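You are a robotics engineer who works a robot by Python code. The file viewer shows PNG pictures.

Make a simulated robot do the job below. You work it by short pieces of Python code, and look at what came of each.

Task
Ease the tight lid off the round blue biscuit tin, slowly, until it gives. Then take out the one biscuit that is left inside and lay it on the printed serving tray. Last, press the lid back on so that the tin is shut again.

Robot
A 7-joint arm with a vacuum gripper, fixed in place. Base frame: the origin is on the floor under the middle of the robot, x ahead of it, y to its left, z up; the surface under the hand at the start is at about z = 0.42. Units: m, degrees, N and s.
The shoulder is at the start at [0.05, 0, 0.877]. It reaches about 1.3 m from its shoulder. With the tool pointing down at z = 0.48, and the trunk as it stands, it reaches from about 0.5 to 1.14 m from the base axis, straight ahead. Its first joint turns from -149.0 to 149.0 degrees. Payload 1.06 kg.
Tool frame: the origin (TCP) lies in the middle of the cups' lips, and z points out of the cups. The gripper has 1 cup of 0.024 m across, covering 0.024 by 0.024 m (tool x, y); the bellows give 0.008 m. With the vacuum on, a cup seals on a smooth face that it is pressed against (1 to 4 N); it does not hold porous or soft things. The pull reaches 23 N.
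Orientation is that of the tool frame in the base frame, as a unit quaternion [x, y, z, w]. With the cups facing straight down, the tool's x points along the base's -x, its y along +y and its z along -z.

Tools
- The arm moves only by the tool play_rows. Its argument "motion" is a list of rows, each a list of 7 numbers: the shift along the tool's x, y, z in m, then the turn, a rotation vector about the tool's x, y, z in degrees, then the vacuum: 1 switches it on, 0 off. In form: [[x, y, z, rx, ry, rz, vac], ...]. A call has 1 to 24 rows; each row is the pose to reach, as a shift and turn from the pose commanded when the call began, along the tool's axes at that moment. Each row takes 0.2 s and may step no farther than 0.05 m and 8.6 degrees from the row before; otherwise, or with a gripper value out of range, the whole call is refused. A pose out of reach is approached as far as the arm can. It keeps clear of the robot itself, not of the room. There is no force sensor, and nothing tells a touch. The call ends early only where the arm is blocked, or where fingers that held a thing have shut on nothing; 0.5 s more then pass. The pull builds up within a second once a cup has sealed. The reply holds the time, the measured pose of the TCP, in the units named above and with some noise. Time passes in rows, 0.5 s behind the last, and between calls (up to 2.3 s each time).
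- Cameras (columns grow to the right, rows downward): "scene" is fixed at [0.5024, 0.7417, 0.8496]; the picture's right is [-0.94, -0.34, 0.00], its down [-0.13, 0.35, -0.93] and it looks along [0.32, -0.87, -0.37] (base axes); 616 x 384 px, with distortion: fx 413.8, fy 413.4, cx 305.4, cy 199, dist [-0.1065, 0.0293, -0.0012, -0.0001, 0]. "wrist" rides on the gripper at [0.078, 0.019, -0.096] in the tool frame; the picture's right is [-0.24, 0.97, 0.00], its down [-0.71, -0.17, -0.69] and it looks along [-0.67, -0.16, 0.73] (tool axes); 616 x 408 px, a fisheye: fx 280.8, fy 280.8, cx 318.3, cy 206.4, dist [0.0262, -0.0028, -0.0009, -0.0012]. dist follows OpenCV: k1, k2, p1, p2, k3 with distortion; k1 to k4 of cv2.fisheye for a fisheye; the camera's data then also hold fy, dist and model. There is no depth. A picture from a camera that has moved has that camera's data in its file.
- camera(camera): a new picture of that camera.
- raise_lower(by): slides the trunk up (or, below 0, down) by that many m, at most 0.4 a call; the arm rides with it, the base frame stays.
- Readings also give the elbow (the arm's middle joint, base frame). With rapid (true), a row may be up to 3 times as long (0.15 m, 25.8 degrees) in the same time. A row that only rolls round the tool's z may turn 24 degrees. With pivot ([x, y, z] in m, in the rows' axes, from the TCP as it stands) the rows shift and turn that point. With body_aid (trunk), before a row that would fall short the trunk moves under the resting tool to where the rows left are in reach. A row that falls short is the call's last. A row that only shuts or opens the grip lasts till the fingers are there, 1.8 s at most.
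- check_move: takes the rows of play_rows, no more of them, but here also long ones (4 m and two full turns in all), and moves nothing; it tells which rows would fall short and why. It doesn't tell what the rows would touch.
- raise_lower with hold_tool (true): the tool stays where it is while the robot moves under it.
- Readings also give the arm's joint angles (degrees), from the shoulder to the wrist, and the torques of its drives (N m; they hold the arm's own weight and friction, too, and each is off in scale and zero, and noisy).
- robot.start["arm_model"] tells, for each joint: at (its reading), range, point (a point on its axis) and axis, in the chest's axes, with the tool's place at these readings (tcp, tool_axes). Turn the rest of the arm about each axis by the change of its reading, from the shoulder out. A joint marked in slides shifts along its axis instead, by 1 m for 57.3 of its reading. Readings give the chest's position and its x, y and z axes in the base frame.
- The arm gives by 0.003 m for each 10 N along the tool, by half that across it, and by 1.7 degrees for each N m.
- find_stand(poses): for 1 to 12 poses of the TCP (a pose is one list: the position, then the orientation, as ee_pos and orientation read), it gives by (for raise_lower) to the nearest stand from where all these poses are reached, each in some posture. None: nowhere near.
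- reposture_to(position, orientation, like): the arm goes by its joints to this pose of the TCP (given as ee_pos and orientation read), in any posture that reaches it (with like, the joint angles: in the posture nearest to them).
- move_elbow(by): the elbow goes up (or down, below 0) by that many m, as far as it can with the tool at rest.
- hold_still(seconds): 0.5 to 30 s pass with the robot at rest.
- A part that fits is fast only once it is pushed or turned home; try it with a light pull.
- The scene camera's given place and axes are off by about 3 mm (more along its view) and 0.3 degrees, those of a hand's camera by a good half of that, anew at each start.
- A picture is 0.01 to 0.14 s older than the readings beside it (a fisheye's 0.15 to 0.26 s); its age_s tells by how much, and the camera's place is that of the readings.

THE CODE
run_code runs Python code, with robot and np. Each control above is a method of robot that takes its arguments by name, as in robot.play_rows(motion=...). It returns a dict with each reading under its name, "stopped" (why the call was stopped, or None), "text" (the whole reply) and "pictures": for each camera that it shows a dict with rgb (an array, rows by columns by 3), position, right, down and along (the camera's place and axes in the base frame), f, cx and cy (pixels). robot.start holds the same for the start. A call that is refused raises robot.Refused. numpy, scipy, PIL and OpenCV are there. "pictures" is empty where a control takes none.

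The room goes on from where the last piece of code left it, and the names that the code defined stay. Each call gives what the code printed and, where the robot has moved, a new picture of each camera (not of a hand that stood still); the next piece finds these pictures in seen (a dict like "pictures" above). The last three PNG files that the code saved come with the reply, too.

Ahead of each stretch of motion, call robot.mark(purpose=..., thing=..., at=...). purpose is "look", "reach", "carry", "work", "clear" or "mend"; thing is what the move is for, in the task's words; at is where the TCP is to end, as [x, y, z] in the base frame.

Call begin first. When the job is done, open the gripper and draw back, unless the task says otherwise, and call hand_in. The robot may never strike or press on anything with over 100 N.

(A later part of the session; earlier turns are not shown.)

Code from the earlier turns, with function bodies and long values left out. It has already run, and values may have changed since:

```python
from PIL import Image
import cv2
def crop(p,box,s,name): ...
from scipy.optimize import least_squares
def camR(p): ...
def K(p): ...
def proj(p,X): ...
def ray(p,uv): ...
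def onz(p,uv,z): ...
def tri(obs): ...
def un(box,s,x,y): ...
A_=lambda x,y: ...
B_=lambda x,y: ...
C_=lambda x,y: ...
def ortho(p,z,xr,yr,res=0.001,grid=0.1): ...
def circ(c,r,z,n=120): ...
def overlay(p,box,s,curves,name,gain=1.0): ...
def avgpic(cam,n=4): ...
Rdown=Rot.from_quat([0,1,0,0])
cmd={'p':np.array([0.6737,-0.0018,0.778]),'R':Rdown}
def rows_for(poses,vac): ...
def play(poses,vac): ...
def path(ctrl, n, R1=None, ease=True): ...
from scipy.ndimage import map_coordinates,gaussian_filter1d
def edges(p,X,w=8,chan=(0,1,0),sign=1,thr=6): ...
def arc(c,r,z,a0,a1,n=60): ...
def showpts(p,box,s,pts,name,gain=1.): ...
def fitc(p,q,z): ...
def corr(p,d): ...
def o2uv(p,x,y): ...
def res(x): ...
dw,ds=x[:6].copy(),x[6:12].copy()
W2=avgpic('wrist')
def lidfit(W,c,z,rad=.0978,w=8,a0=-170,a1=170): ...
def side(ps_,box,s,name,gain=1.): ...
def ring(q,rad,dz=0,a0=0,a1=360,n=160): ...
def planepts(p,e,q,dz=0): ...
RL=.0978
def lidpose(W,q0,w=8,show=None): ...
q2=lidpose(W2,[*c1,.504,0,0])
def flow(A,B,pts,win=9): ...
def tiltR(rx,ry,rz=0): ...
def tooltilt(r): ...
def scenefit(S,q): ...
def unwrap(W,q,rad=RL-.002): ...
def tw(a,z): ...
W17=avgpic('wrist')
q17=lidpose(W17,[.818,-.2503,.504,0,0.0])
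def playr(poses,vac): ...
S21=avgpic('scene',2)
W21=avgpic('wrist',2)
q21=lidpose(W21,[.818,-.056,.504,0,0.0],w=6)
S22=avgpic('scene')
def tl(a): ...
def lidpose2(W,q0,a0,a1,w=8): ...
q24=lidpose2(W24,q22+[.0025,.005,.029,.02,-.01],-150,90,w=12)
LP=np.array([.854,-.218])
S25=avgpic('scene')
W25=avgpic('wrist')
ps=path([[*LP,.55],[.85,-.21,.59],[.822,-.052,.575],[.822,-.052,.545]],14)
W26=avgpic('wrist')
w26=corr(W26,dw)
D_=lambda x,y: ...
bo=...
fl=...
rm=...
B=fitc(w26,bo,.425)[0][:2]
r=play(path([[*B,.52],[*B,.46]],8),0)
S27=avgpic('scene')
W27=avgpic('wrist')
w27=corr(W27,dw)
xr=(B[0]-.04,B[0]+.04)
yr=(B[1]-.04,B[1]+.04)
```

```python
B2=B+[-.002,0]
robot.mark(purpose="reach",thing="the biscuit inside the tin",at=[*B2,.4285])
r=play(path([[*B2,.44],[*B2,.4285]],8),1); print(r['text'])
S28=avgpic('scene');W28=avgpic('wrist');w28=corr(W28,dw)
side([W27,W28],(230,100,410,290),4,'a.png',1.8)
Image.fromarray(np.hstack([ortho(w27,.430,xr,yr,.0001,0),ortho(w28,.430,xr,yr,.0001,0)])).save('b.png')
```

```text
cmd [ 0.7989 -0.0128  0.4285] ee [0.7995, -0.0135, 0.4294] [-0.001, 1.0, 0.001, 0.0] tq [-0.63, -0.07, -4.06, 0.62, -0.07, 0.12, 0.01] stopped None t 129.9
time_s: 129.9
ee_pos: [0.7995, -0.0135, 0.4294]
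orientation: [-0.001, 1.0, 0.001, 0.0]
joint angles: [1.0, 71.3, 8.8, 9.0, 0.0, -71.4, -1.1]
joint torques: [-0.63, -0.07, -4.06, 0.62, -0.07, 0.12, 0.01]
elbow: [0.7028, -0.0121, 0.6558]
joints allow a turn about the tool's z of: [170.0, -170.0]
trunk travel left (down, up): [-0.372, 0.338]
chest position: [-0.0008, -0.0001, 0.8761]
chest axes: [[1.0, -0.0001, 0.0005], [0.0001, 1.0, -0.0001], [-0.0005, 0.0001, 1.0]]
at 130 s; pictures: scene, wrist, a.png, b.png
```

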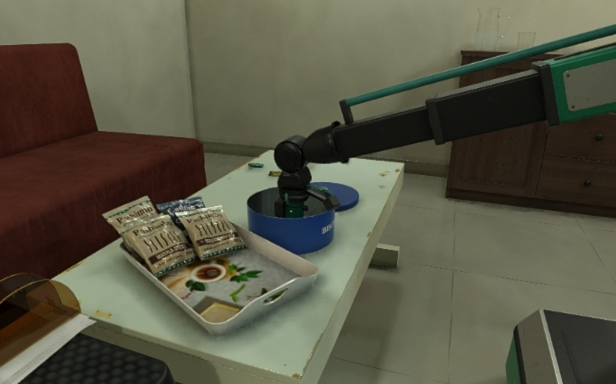

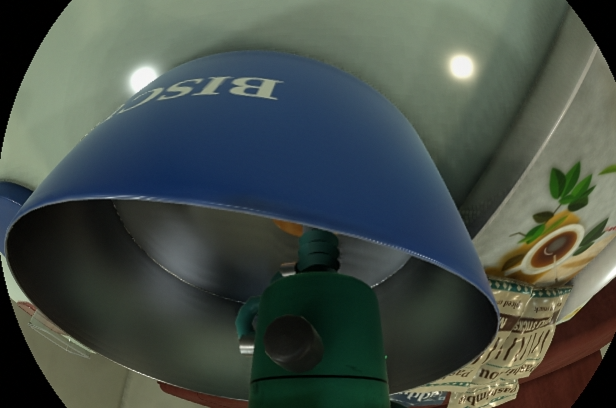

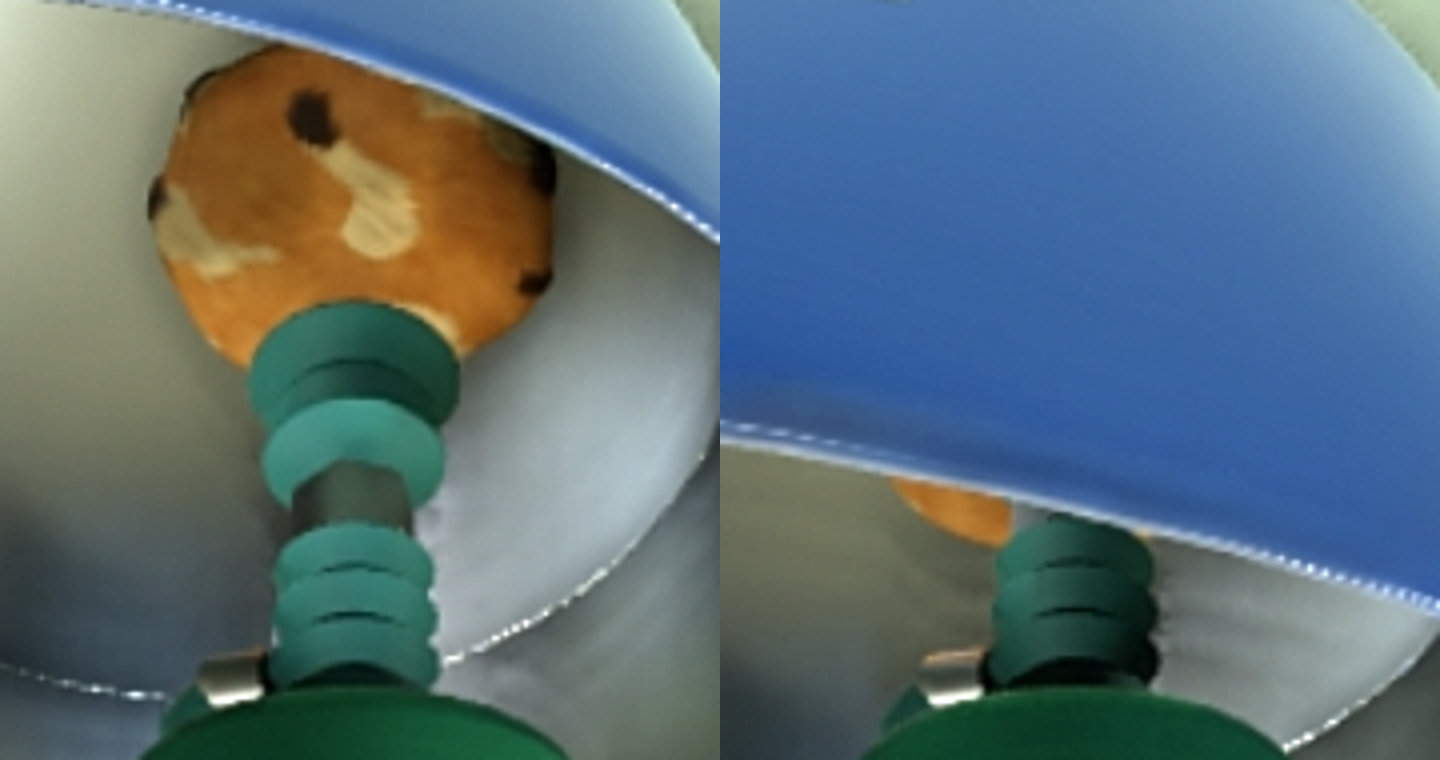

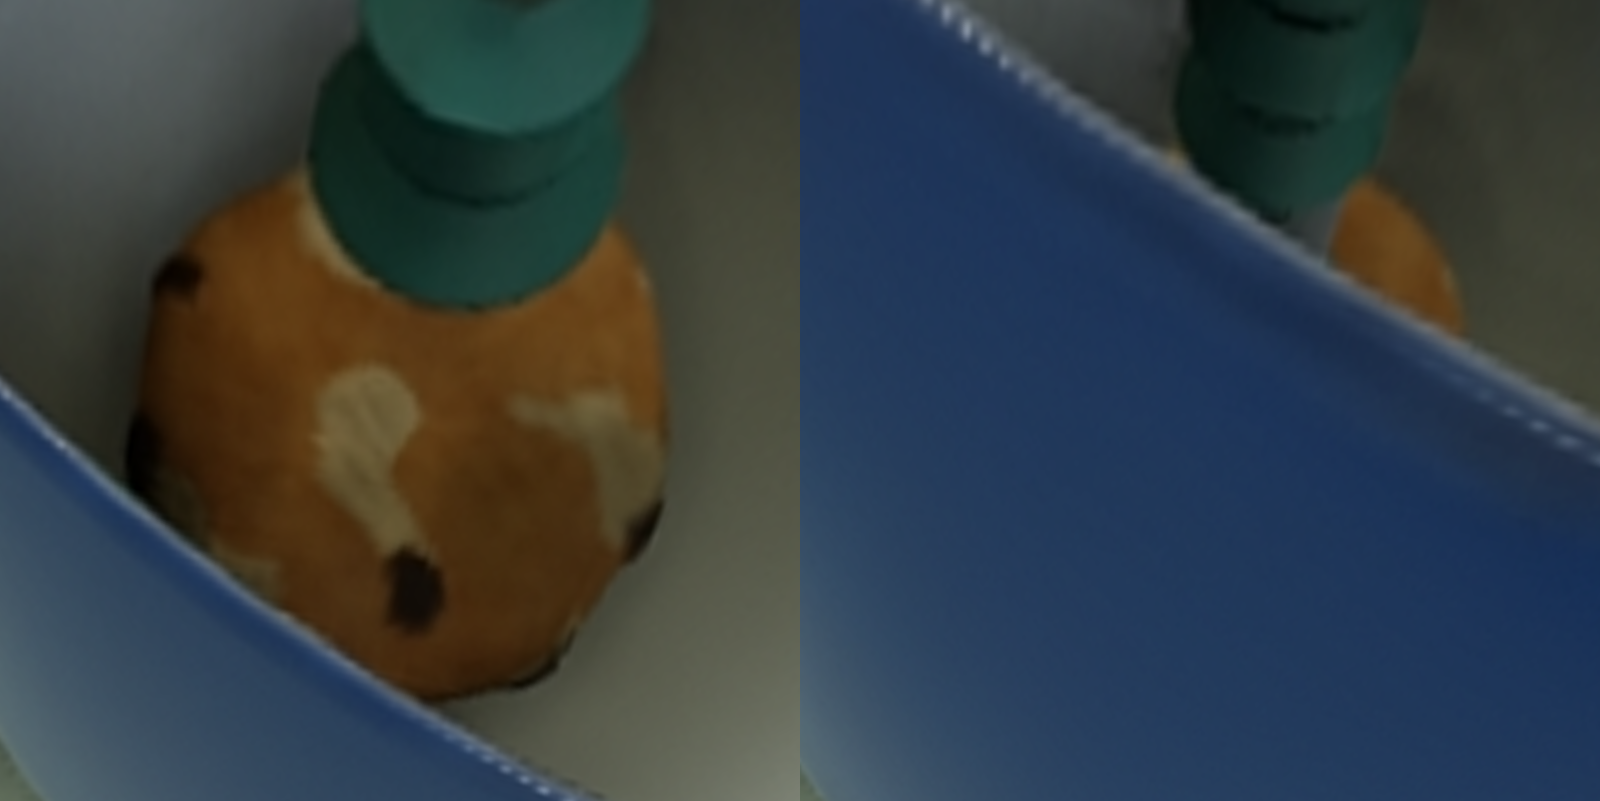

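```python
TP=np.array([.818,.175])
ps=path([[*B2,.57],[B2[0],B2[1]-.005,.60],[*TP,.60],[*TP,.455]],20)
print([(round(p[1],3),round(p[2],3)) for p,_ in ps])
assert all(p[2]>.53 or p[1]<-.003 or p[1]>.12 for p,_ in ps)
robot.mark(purpose="carry",thing="the biscuit, to the printed serving tray",at=[*TP,.432])
r=play(ps,1); print(r['text'])
S29=avgpic('scene');W29=avgpic('wrist');w29=corr(W29,dw)
xr=(.74,.86);yr=(.10,.26)
for z in(.414,.417,.420,.423,.426):
    a=cv2.cvtColor(ortho(w29,z,xr,yr,.0005,0),cv2.COLOR_RGB2GRAY).astype(float);b=cv2.cvtColor(ortho(w26,z,xr,yr,.0005,0),cv2.COLOR_RGB2GRAY).astype(float)
xr=(.78,.98);yr=(.08,.26)
Image.fromarray(np.hstack([ortho(w26,.420,xr,yr,.00025,0),ortho(w29,.420,xr,yr,.00025,0)])).save('b.png')
```

```text
[(np.float64(-0.013), np.float64(0.431)), (np.float64(-0.013), np.float64(0.438)), (np.float64(-0.013), np.float64(0.449)), (np.float64(-0.013), np.float64(0.464)), (np.float64(-0.012), np.float64(0.483)), (np.float64(-0.01), np.float64(0.505)), (np.float64(-0.005), np.float64(0.529)), (np.float64(0.007), np.float64(0.553)), (np.float64(0.03), np.float64(0.569)), (np.float64(0.058), np.float64(0.574)), (np.float64(0.087), np.float64(0.57)), (np.float64(0.113), np.float64(0.559)), (np.float64(0.135), np.float64(0.544)), (np.float64(0.152), np.float64(0.526)), (np.float64(0.164), np.float64(0.508)), (np.float64(0.17), np.float64(0.49)), (np.float64(0.174), np.float64(0.475)), (np.float64(0.175), np.float64(0.464)), (np.float64(0.175), np.float64(0.457)), (np.float64(0.175), np.float64(0.455))]
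cmd [0.818 0.175 0.455] ee [0.8176, 0.1745, 0.4533] [-0.001, 1.0, 0.001, 0.0] tq [-0.54, 4.39, -3.59, 0.17, -0.21, 0.3, 0.07] stopped None t 134.4
time_s: 134.4
ee_pos: [0.8176, 0.1745, 0.4533]
orientation: [-0.001, 1.0, 0.001, 0.0]
joint angles: [-12.9, 73.8, 9.7, 9.8, 0.0, -73.8, 12.8]
joint torques: [-0.54, 4.39, -3.59, 0.17, -0.21, 0.3, 0.07]
elbow: [0.7258, 0.1551, 0.6756]
joints allow a turn about the tool's z of: [160.0, -180.0]
trunk travel left (down, up): [-0.372, 0.338]
chest position: [-0.0004, -0.0001, 0.8759]
chest axes: [[1.0, 0.0, 0.0001], [0.0, 1.0, -0.0001], [-0.0001, 0.0001, 1.0]]
at 134 s; pictures: scene, wrist, b.png
```

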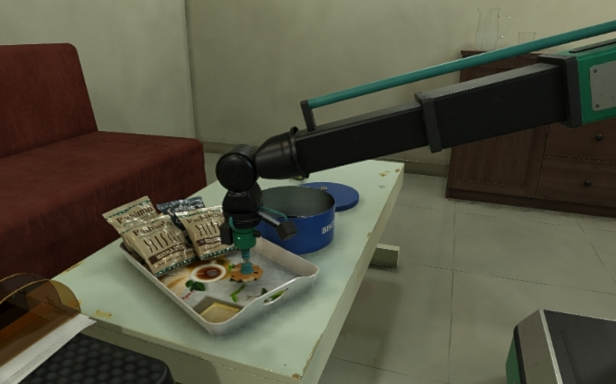

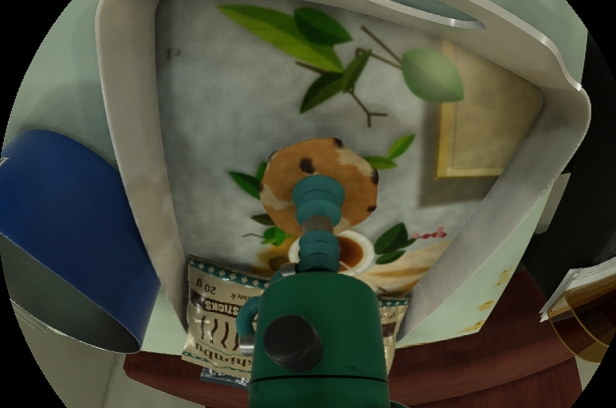

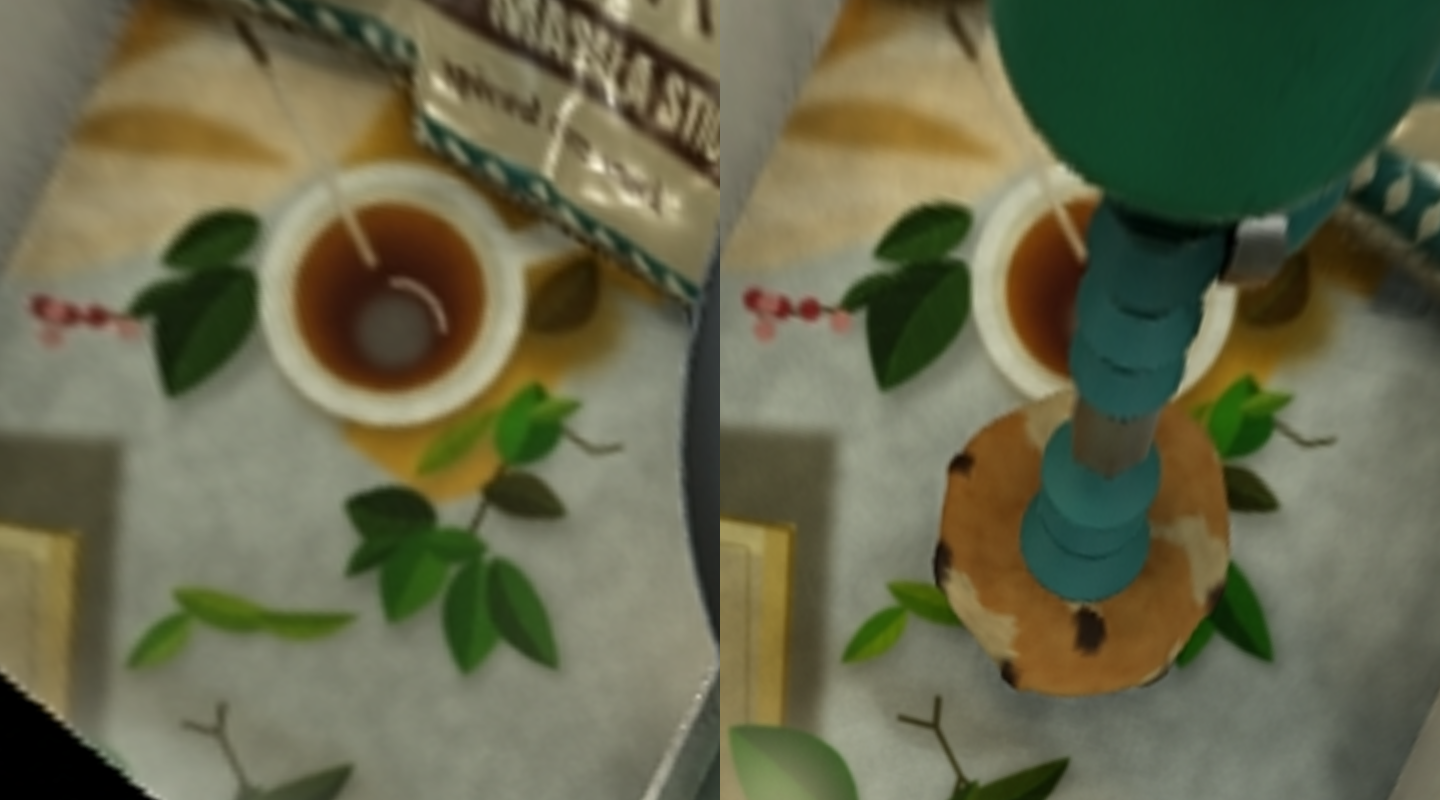

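```python
robot.mark(purpose="carry",thing="the biscuit, to the printed serving tray",at=[*TP,.4315])
r=play(path([[*TP,.4315]],7),1); print(r['text'])
S30=avgpic('scene',2);side([S30],(170,210,330,340),6,'a.png',1.3)
```

```text
cmd [0.818  0.175  0.4315] ee [0.8197, 0.1761, 0.432] [-0.001, 1.0, 0.001, 0.0] tq [-1.01, 4.79, -4.31, -0.73, -0.21, 0.21, 0.1] stopped None t 136.0
time_s: 136.0
ee_pos: [0.8197, 0.1761, 0.432]
orientation: [-0.001, 1.0, 0.001, 0.0]
joint angles: [-12.9, 72.3, 9.9, 10.0, 0.0, -72.3, 12.8]
joint torques: [-1.01, 4.79, -4.31, -0.73, -0.21, 0.21, 0.1]
elbow: [0.7239, 0.152, 0.6557]
joints allow a turn about the tool's z of: [160.0, -180.0]
trunk travel left (down, up): [-0.372, 0.338]
chest position: [-0.0004, -0.0, 0.8759]
chest axes: [[1.0, 0.0, 0.0], [0.0, 1.0, -0.0001], [0.0, 0.0001, 1.0]]
at 136 s; pictures: scene, wrist, a.png
```

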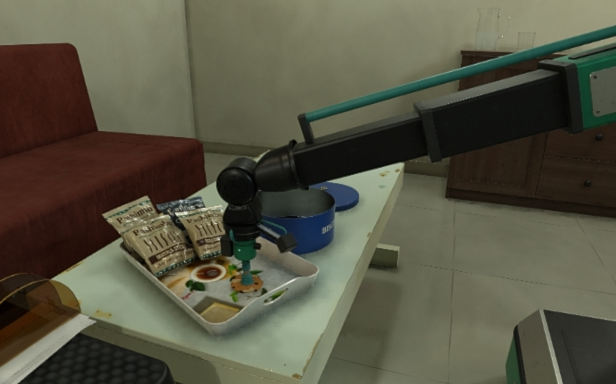

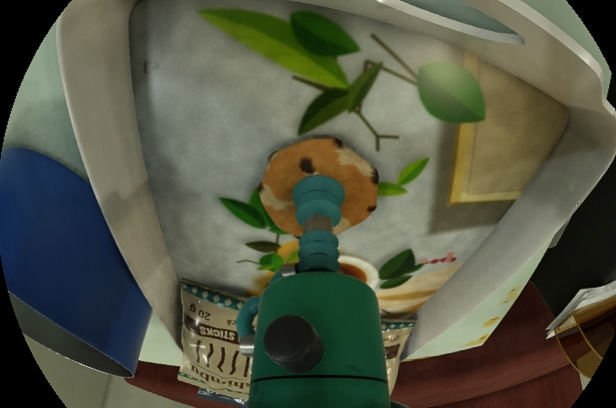

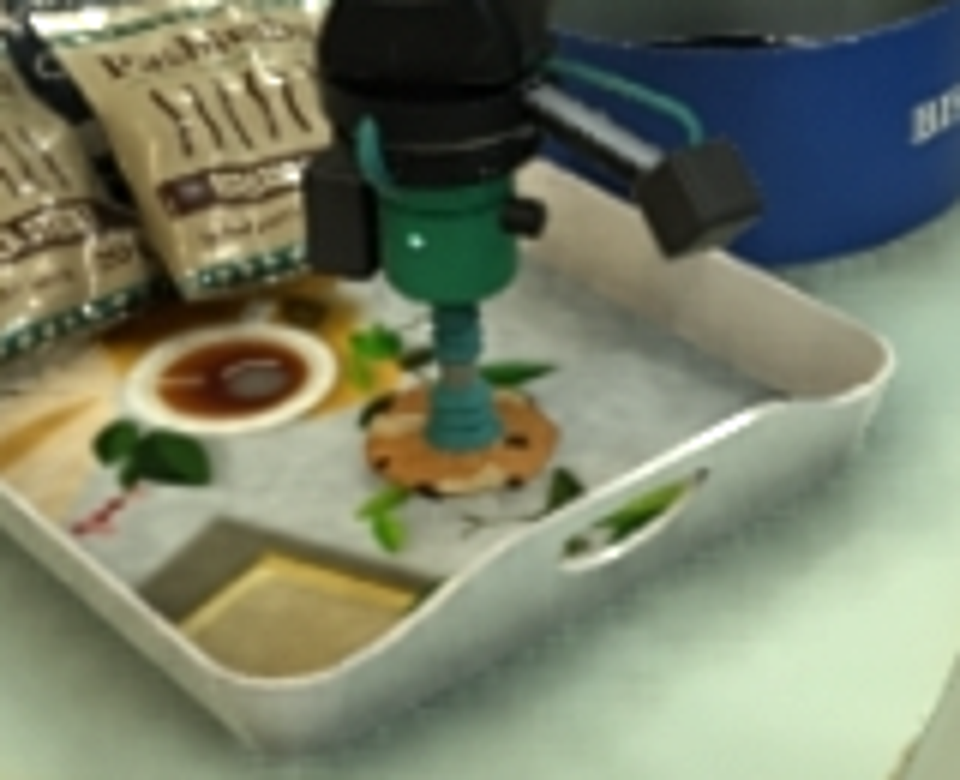

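```python
print('knob in W26',onz(w26,D_(240,535),.4495), 'scene',tri([(w26,D_(240,535)),(corr(S25,ds),un((235,130),7,620,404))]))
r=play([(np.array([*TP,z]),Rdown) for z in(.4305,.4297)],1)
robot.mark(purpose="clear",thing="the biscuit on the tray",at=[*TP,.4297])
r=play([(cmd['p'].copy(),Rdown)],0)
assert r['joint torques'][1]>12
GL=np.array([.7957,-.2903])
ps=path([[*TP,.60],[TP[0],.17,.59],[GL[0],-.29,.59],[*GL,.60],[*GL,.4345]],24)
print([(round(float(p[1]),3),round(float(p[2]),3)) for p,_ in ps])
assert all(p[2]>.525 or p[1]<-.2 or p[1]>.11 for p,_ in ps)
robot.mark(purpose="reach",thing="lid of the biscuit tin",at=[*GL,.4345])
r=play(ps,[0]*21+[1]*3); print(r['text'])
S31=avgpic('scene');W31=avgpic('wrist')
q31=lidpose(W31,[.8224,-.2903,.4325,0,0])
side([S31],(170,130,380,340),5,'a.png',1.3)
```

```text
knob in W26 [[ 0.8192 -0.2835  0.4495]] scene (array([ 0.8166, -0.2747,  0.4561]), [array([0.14, 0.17]), array([0.08, 0.  ])])
cmd [0.818  0.175  0.4297] ee [0.8178, 0.1746, 0.4316] [-0.001, 1.0, 0.001, 0.0] tq [-0.67, 2.33, -3.62, 0.35, 0.01, 0.17, 0.02] stopped None t 136.6
cmd [0.818  0.175  0.4297] ee [0.818, 0.1742, 0.4296] [-0.001, 1.0, 0.001, -0.001] tq [-1.61, 22.44, -11.71, -7.41, -0.14, 0.26, 0.09] stopped None t 137.4
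[(0.175, 0.433), (0.175, 0.441), (0.175, 0.455), (0.174, 0.474), (0.171, 0.498), (0.161, 0.524), (0.139, 0.548), (0.107, 0.564), (0.069, 0.573), (0.029, 0.579), (-0.013, 0.582), (-0.056, 0.583), (-0.099, 0.583), (-0.142, 0.58), (-0.182, 0.575), (-0.22, 0.566), (-0.253, 0.551), (-0.276, 0.529), (-0.286, 0.503), (-0.289, 0.479), (-0.29, 0.46), (-0.29, 0.446), (-0.29, 0.437), (-0.29, 0.434)]
cmd [ 0.7957 -0.2903  0.4345] ee [0.7958, -0.2904, 0.4379] [-0.001, 1.0, 0.001, 0.0] tq [-0.47, -4.26, -1.5, 2.54, -0.24, 0.26, 0.02] stopped None t 142.4
time_s: 142.4
ee_pos: [0.7958, -0.2904, 0.4379]
orientation: [-0.001, 1.0, 0.001, 0.0]
joint angles: [21.3, 72.9, 10.2, 10.3, 0.0, -73.0, -21.4]
joint torques: [-0.47, -4.26, -1.5, 2.54, -0.24, 0.26, 0.02]
elbow: [0.7088, -0.2546, 0.6591]
joints allow a turn about the tool's z of: [190.0, -150.0]
trunk travel left (down, up): [-0.372, 0.338]
chest position: [-0.001, 0.0002, 0.8762]
chest axes: [[1.0, 0.0, 0.0008], [0.0, 1.0, -0.0003], [-0.0008, 0.0003, 1.0]]
lid [ 0.8213 -0.2903  0.4315] tilt [0.0735 0.0751] res 4.645593910854173e-05 145
at 142 s; pictures: scene, wrist, a.png
```

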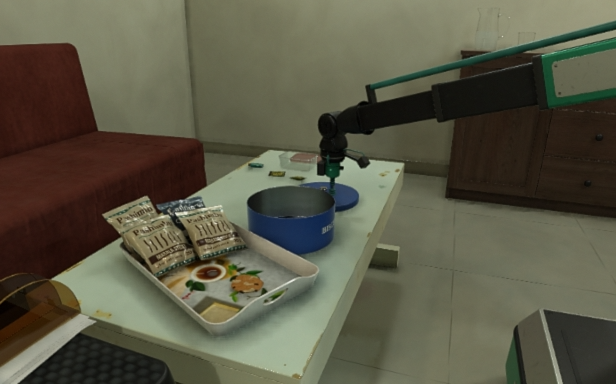

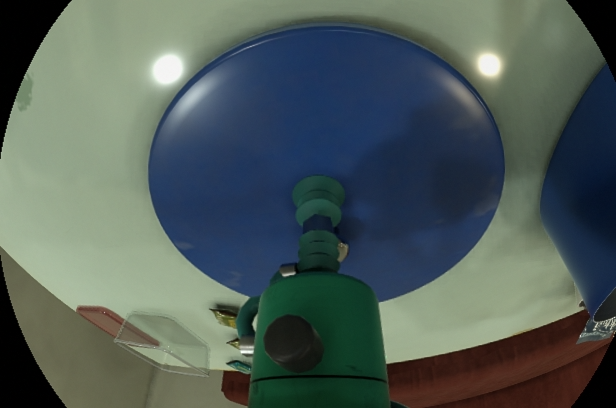

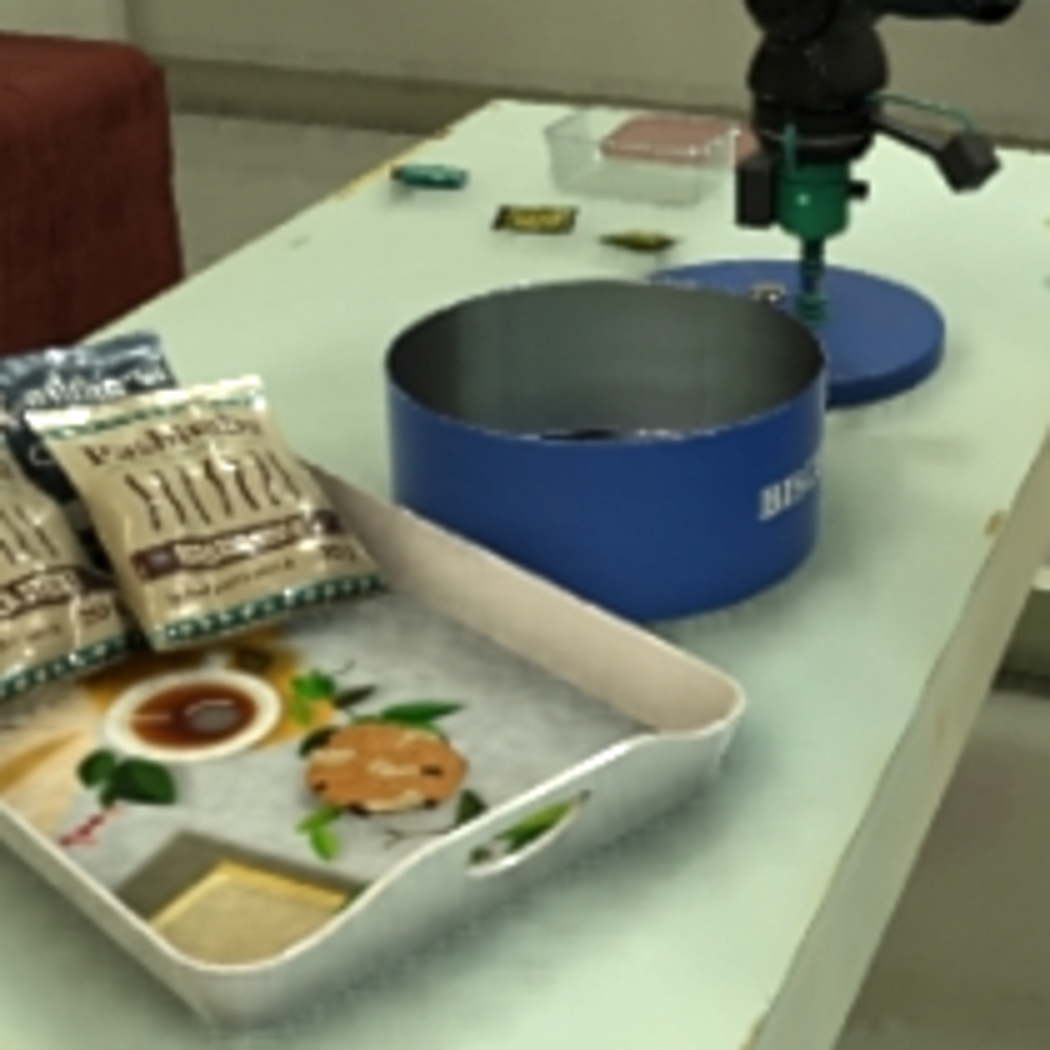

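```python
def rimedges(p,c,rad,z,w):
    # outer silhouette against the bright table
    e=edges(p,np.vstack([arc(c,rad,z,-150,130,200)]),w,chan=(0,1,0),thr=10)
    return e[~((e[:,0]>232)&(e[:,0]<392)&(e[:,1]>225))]
ct=np.array([.8214,-.0507]);Es=[]
for p,nm in((w26,'a'),(w27,'b'),(w28,'c')):
    a0,a1=(-140,130) if nm=='a' else (-95,50)
    e=edges(p,arc(ct,.096,.5,a0,a1,200),7,thr=10); e=e[~((e[:,0]>232)&(e[:,0]<392)&(e[:,1]>225))]
    Es.append(e); showpts(p,(0,0,520,408),2,e,nm+'.png',1.3)
    for z in(.499,.501,.503): print(nm,z,fitc(p,e,z)[0])
s=least_squares(lambda c:np.concatenate([np.hypot(*(onz(p,e,c[3])[:,:2]-c[:2]).T)-c[2] for p,e in zip((w26,w27,w28),Es)]),[*ct,.096,.5],loss='cauchy',f_scale=.0004,x_scale=.001);print(s.x)
```

```text
a 0.499 [ 0.8215 -0.0507  0.0961]
a 0.501 [ 0.8203 -0.0504  0.0947]
a 0.503 [ 0.8191 -0.0502  0.0933]
b 0.499 [ 0.8222 -0.0508  0.0965]
b 0.501 [ 0.8186 -0.0488  0.0932]
b 0.503 [ 0.815  -0.0468  0.0898]
c 0.499 [ 0.8157 -0.0455  0.1098]
c 0.501 [ 0.8086 -0.0419  0.102 ]
c 0.503 [ 0.8016 -0.0383  0.0943]
[ 0.8201 -0.0504  0.0952  0.5001]
at 142 s; pictures: a.png, b.png, c.png
```

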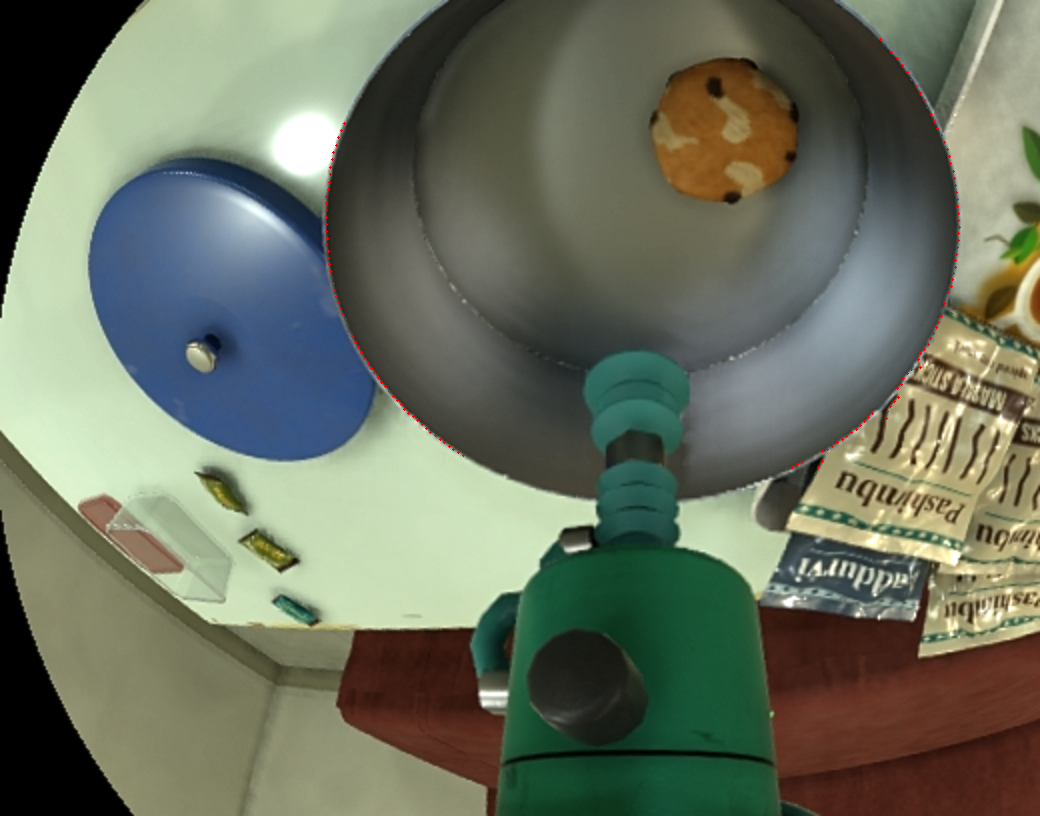

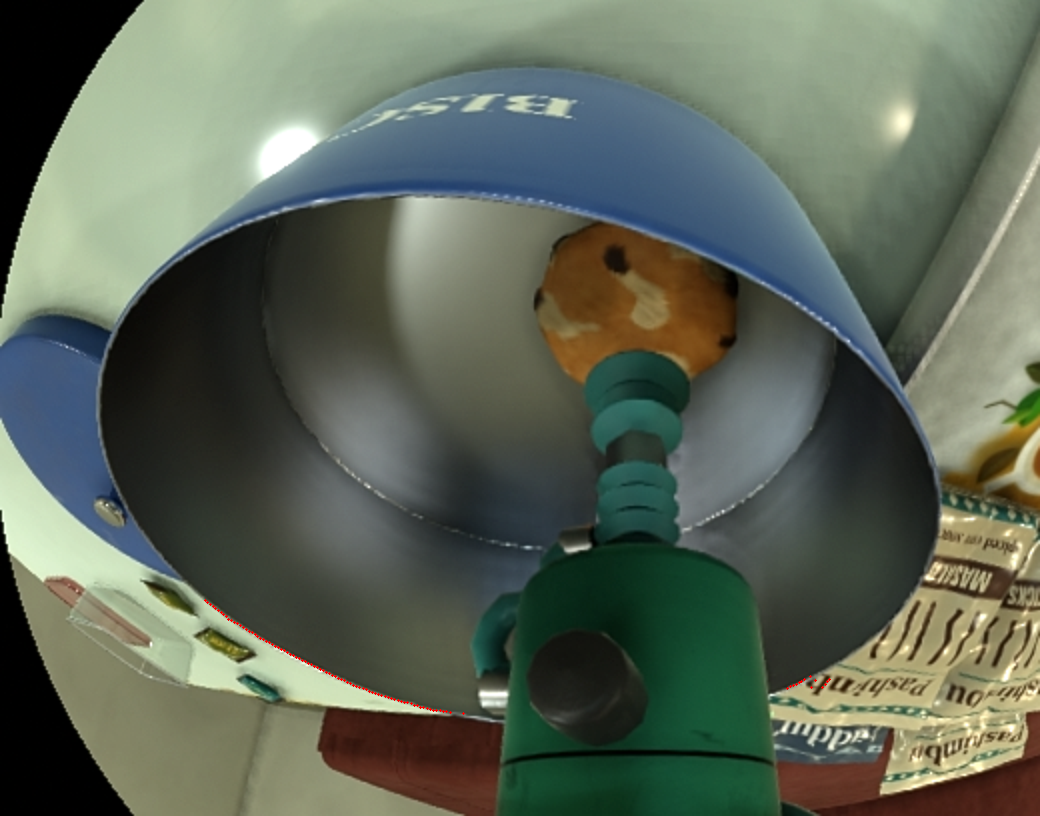

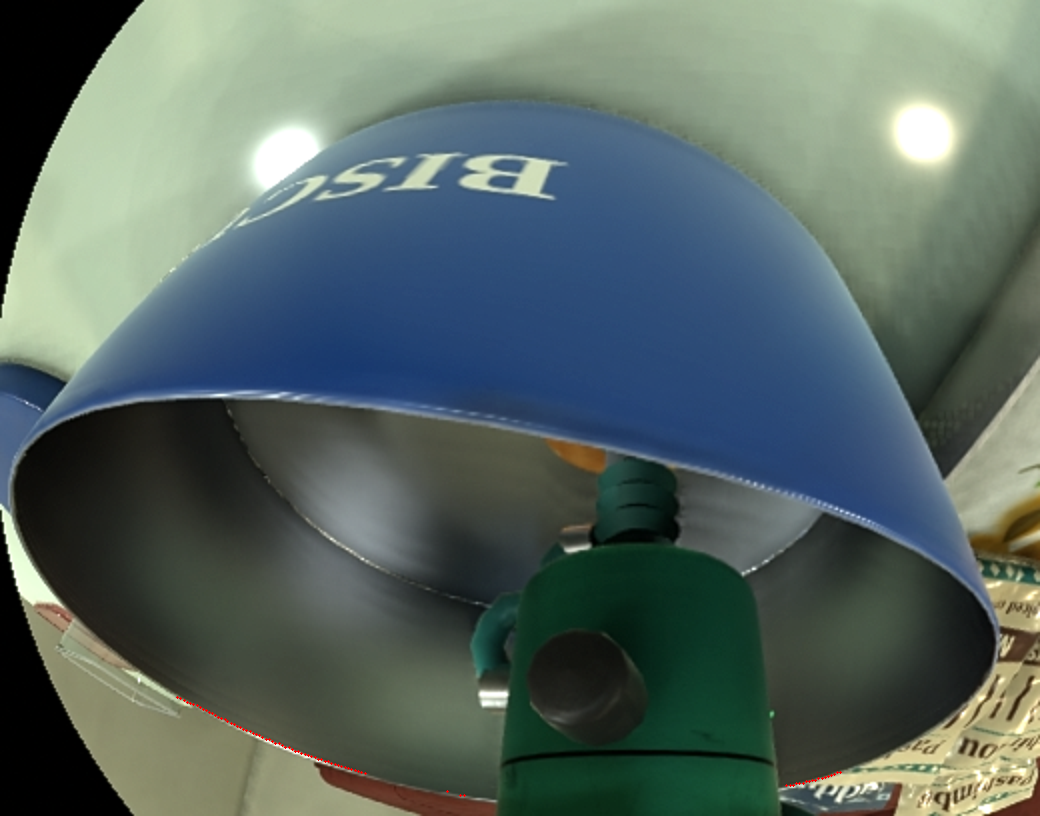

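```python
TC=np.array([.7958,-.0507])
ps=path([[*GL,.55],[GL[0],-.295,.575],[TC[0],-.25,.56],[*TC,.565],[*TC,.530]],20)
print([(round(float(p[1]),3),round(float(p[2]),3)) for p,_ in ps])
assert all(p[2]>.5299 or p[1]<-.262 for p,_ in ps)
robot.mark(purpose="carry",thing="lid, back onto the biscuit tin",at=[*TC,.530])
r=play(ps,1); print(r['text'])
S32=avgpic('scene');W32=avgpic('wrist');w32=corr(W32,dw);s32=corr(S32,ds)
q32=lidpose(W32,[.8213,-.0506,.524,0,0.005])
ct=np.array([.8213,-.0506])
cur=[ring(q32,RL),ring(q32,RL,-.015),circ(ct,.0958,.5),circ(ct,.0958,.418)]
overlay(s32,(240,160,345,260),10,cur,'a.png',1.7)
overlay(w32,(170,0,480,110),5,cur,'b.png',1.3)
```

```text
[(-0.29, 0.437), (-0.29, 0.443), (-0.29, 0.454), (-0.29, 0.468), (-0.29, 0.486), (-0.289, 0.506), (-0.285, 0.529), (-0.27, 0.549), (-0.245, 0.558), (-0.217, 0.56), (-0.19, 0.56), (-0.163, 0.559), (-0.138, 0.557), (-0.115, 0.554), (-0.095, 0.551), (-0.077, 0.547), (-0.064, 0.543), (-0.055, 0.537), (-0.051, 0.532), (-0.051, 0.53)]
cmd [ 0.7958 -0.0507  0.53  ] ee [0.7971, -0.0512, 0.5287] [-0.001, 1.0, 0.001, -0.001] tq [-0.93, 5.78, -3.75, -0.27, -0.19, 0.29, 0.02] stopped None t 146.7
time_s: 146.7
ee_pos: [0.7971, -0.0512, 0.5287]
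orientation: [-0.001, 1.0, 0.001, -0.001]
joint angles: [3.9, 78.4, 8.1, 8.2, 0.1, -78.5, -4.0]
joint torques: [-0.93, 5.78, -3.75, -0.27, -0.19, 0.29, 0.02]
elbow: [0.6996, -0.045, 0.7437]
joints allow a turn about the tool's z of: [170.0, -160.0]
trunk travel left (down, up): [-0.372, 0.338]
chest position: [-0.0004, -0.0001, 0.8759]
chest axes: [[1.0, 0.0, 0.0], [0.0, 1.0, 0.0], [0.0, 0.0, 1.0]]
lid [ 0.8235 -0.0515  0.5228] tilt [0.3402 0.3233] res 9.180098820174565e-05 135
at 147 s; pictures: scene, wrist, a.png, b.png
```

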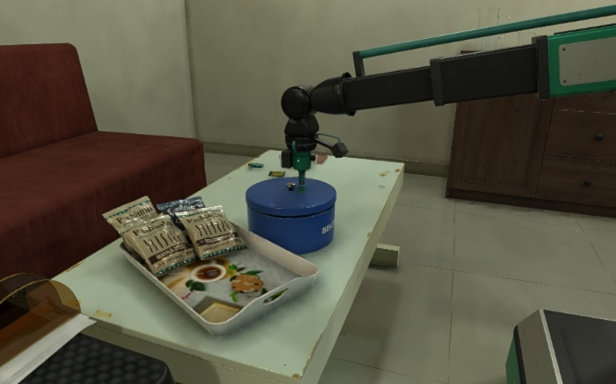

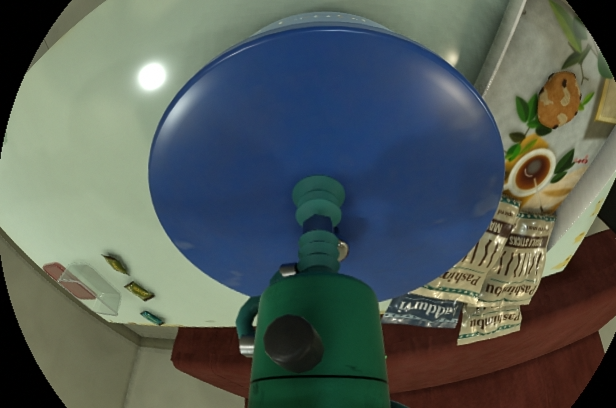

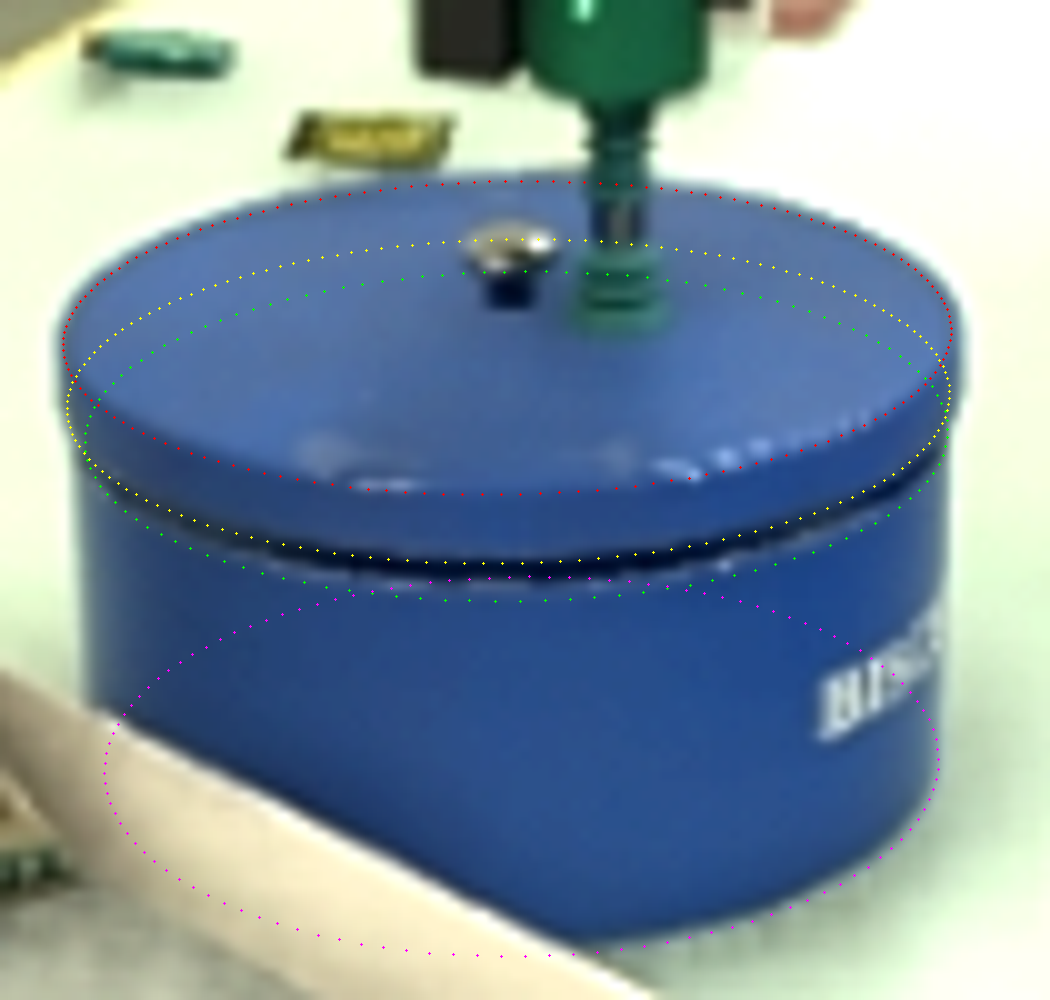

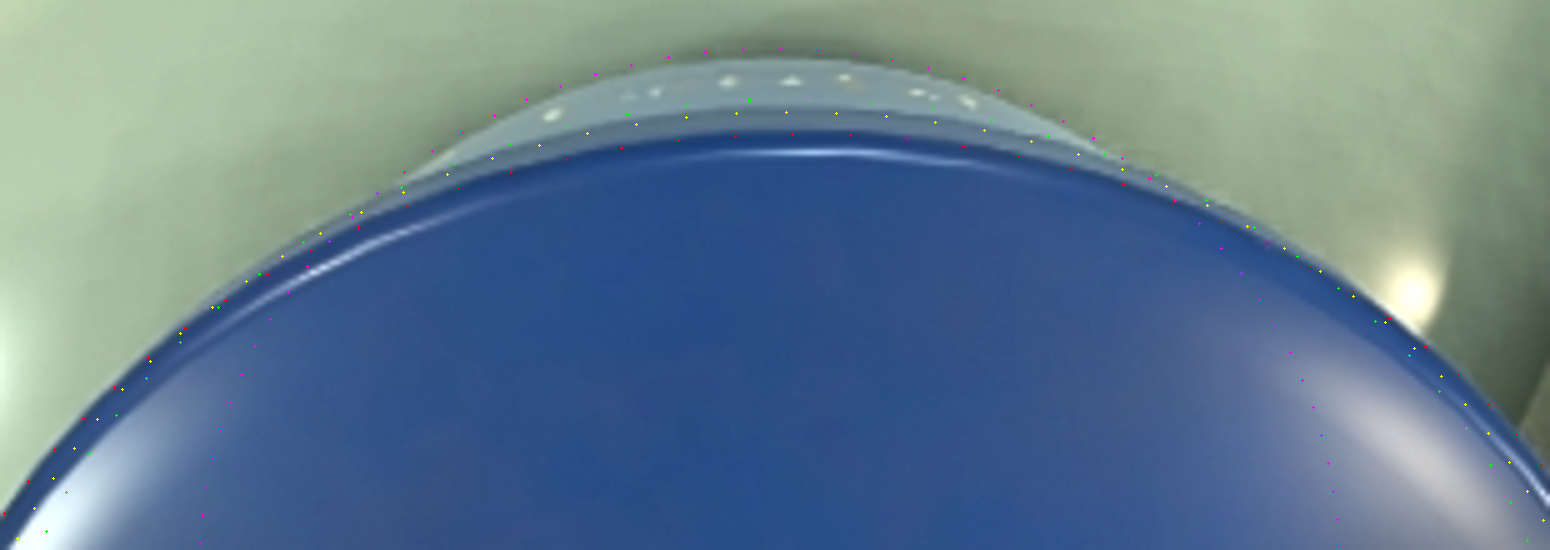

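```python
def botoff(W,q,c,zb):
    p=corr(W,dw); e=edges(p,arc(c,.0948,zb,135,195,60),4,chan=(0,1,-1),thr=2)
    X=onz(p,e,zb); s=least_squares(lambda c:np.hypot(*(X[:,:2]-c).T)-.0948,c,loss='cauchy',f_scale=.0003); return np.round((s.x-q[:2])*1e3,2),len(e)
for W,q in((W2,q2),(W17,q17),(W21,q21)): print('shut',botoff(W,q,q[:2],q[2]-.086))
print('now',botoff(W32,q32,ct+[.001,0],.417))
def sil(S,c,zs):
    p=corr(S,ds); v=np.array(c)-p['position'][:2]; v/=np.linalg.norm(v); t=np.array([-v[1],v[0]]); out=[]
    g=S['rgb'][...,1].astype(float)
    for z in zs:
        o=[]
        for sg in(1,-1):
            s=np.linspace(.085,.11,200); uv=proj(p,np.c_[np.array(c)+sg*s[:,None]*t,np.full(200,z)])
            val=map_coordinates(g,[uv[:,1],uv[:,0]],order=1); mid=(val[:30].mean()+val[-30:].mean())/2; o.append(sg*s[np.argmax(val>mid)])
        out.append([np.mean(o),(o[0]-o[1])/2])
    return np.round(np.mean(out,0)*1e3,2),t
print('shut',sil(S22,q21[:2],np.linspace(.492,.5,6)),sil(S22,q21[:2],np.linspace(.455,.483,12)))
print('now',sil(S32,ct,np.linspace(.512,.52,6)),sil(S32,ct,np.linspace(.455,.483,12)))
```

```text
shut (array([-1.44,  0.29]), 60)
shut (array([-1.54,  0.12]), 60)
shut (array([-1.42,  0.63]), 60)
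now (array([-1.93,  1.05]), 60)
shut (array([  0.67, 100.54]), array([0.9298, 0.3681])) (array([ 0.85, 98.22]), array([0.9298, 0.3681]))
now (array([  1.09, 100.58]), array([0.9276, 0.3736])) (array([ 1.19, 97.57]), array([0.9276, 0.3736]))
at 147 s; pictures: none, as the robot has not moved
```

```python
TC=TC+[-.0004,.0006]
robot.mark(purpose="work",thing="lid, pressed back onto the biscuit tin",at=[*TC,.501])
r=play([(np.array([*TC,z]),Rdown) for z in(.529,.5275,.526,.5245,.523,.5215,.520,.518,.516)],1)
if r['joint torques'][1]>-8:
    r=play([(np.array([*TC,z]),Rdown) for z in(.514,.512,.510,.508,.506,.504,.502,.5005,.500,.500)],1)
print(r['text'])
S33=avgpic('scene');W33=avgpic('wrist')
q33=lidpose(W33,[.8213,-.0506,r['ee_pos'][2]-.004,0,0.0])
print(scenefit(S33,q33),scenefit(S21,q21))
side([S21,S33],(240,160,345,260),8,'a.png',1.7)
```

```text
cmd [ 0.7954 -0.0501  0.516 ] ee [0.7947, -0.0499, 0.5155] [-0.001, 1.0, 0.001, -0.001] tq [-0.67, 4.95, -3.54, -0.47, -0.08, 0.17, 0.06] stopped None t 148.9
cmd [ 0.7954 -0.0501  0.5   ] ee [0.7947, -0.0504, 0.5068] [-0.001, 1.0, 0.001, 0.001] tq [-2.03, -6.91, 2.87, 5.93, 0.02, 0.57, 0.08] stopped None t 151.0
time_s: 151.0
ee_pos: [0.7947, -0.0504, 0.5068]
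orientation: [-0.001, 1.0, 0.001, 0.001]
joint angles: [3.9, 76.6, 8.2, 8.3, 0.1, -76.6, -4.0]
joint torques: [-2.03, -6.91, 2.87, 5.93, 0.02, 0.57, 0.08]
elbow: [0.6986, -0.0446, 0.7212]
joints allow a turn about the tool's z of: [170.0, -160.0]
trunk travel left (down, up): [-0.372, 0.338]
chest position: [-0.0003, -0.0008, 0.8758]
chest axes: [[1.0, 0.0, 0.0013], [0.0, 1.0, -0.0001], [-0.0013, 0.0001, 1.0]]
lid [ 0.8213 -0.0511  0.5034] tilt [0.2204 0.0071] res 9.565816440396113e-05 131
(array([  1.94, -85.71,  87.65,  44.76, 158.33]), 46, 25) (array([  0.8 , -86.53,  87.32,  44.41, 158.16]), 45, 27)
at 151 s; pictures: scene, wrist, a.png
```

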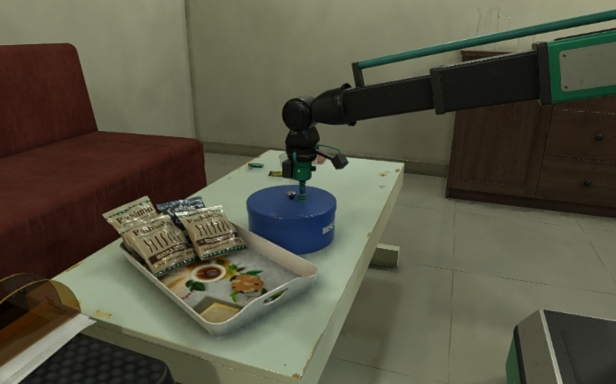

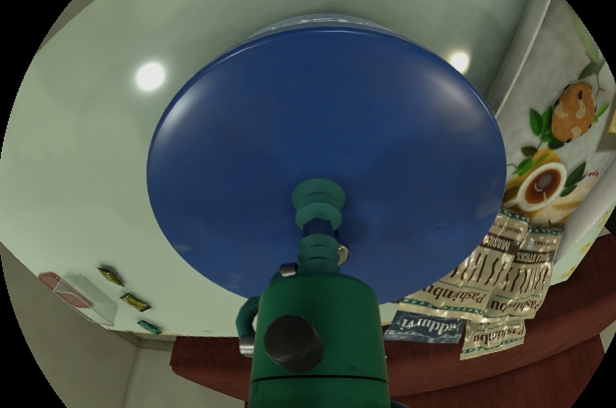

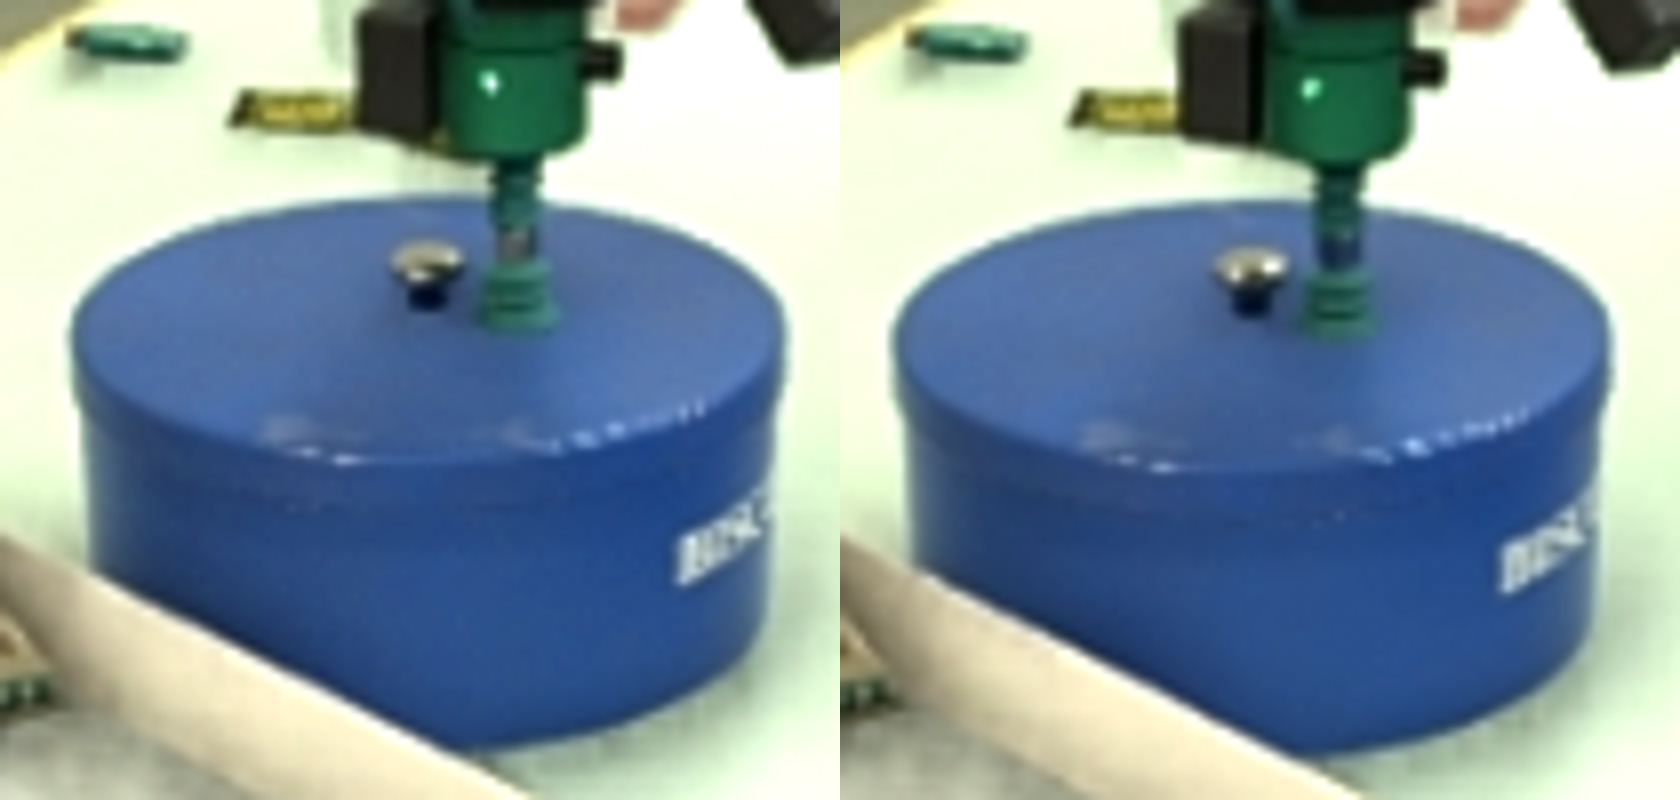

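```python
robot.mark(purpose="work",thing="lid of the biscuit tin, light pull to check the fit",at=[TC[0],TC[1]-.008,.516])
r=play([(np.array([TC[0],TC[1]-d,z]),Rdown) for d,z in[(0,.503),(0,.506),(.001,.5075),(.003,.5085),(.005,.510),(.0065,.512),(.0075,.514),(.008,.516)]],1); print(r['text'])
S34=avgpic('scene');W34=avgpic('wrist')
q34=lidpose(W34,[.8213,-.0586,r['ee_pos'][2]-.005,0,0.01])
print(scenefit(S34,q34),flow(S33,S34,[(326,230),(291,194)],11))
side([S33,S34],(240,160,345,260),8,'a.png',1.7)
```

```text
cmd [ 0.7954 -0.0581  0.516 ] ee [0.7958, -0.0572, 0.515] [-0.001, 1.0, 0.001, -0.002] tq [-0.8, 7.81, -4.87, -1.46, -0.17, 0.2, 0.04] stopped None t 153.1
time_s: 153.1
ee_pos: [0.7958, -0.0572, 0.515]
orientation: [-0.001, 1.0, 0.001, -0.002]
joint angles: [4.5, 77.3, 8.2, 8.3, 0.1, -77.7, -4.6]
joint torques: [-0.8, 7.81, -4.87, -1.46, -0.17, 0.2, 0.04]
elbow: [0.6999, -0.0489, 0.7301]
joints allow a turn about the tool's z of: [170.0, -160.0]
trunk travel left (down, up): [-0.372, 0.338]
chest position: [0.0002, -0.0008, 0.8761]
chest axes: [[1.0, 0.0, -0.0004], [0.0, 1.0, 0.0], [0.0004, 0.0, 1.0]]
lid [ 0.8215 -0.0583  0.5111] tilt [0.3131 1.4497] res 6.637641434799335e-05 136
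(array([  1.27, -94.23,  95.5 ,  44.64, 158.46]), 45, 33) [[ 1.5273 -5.3374]
 [ 1.4181 -4.3176]]
at 153 s; pictures: scene, wrist, a.png
```

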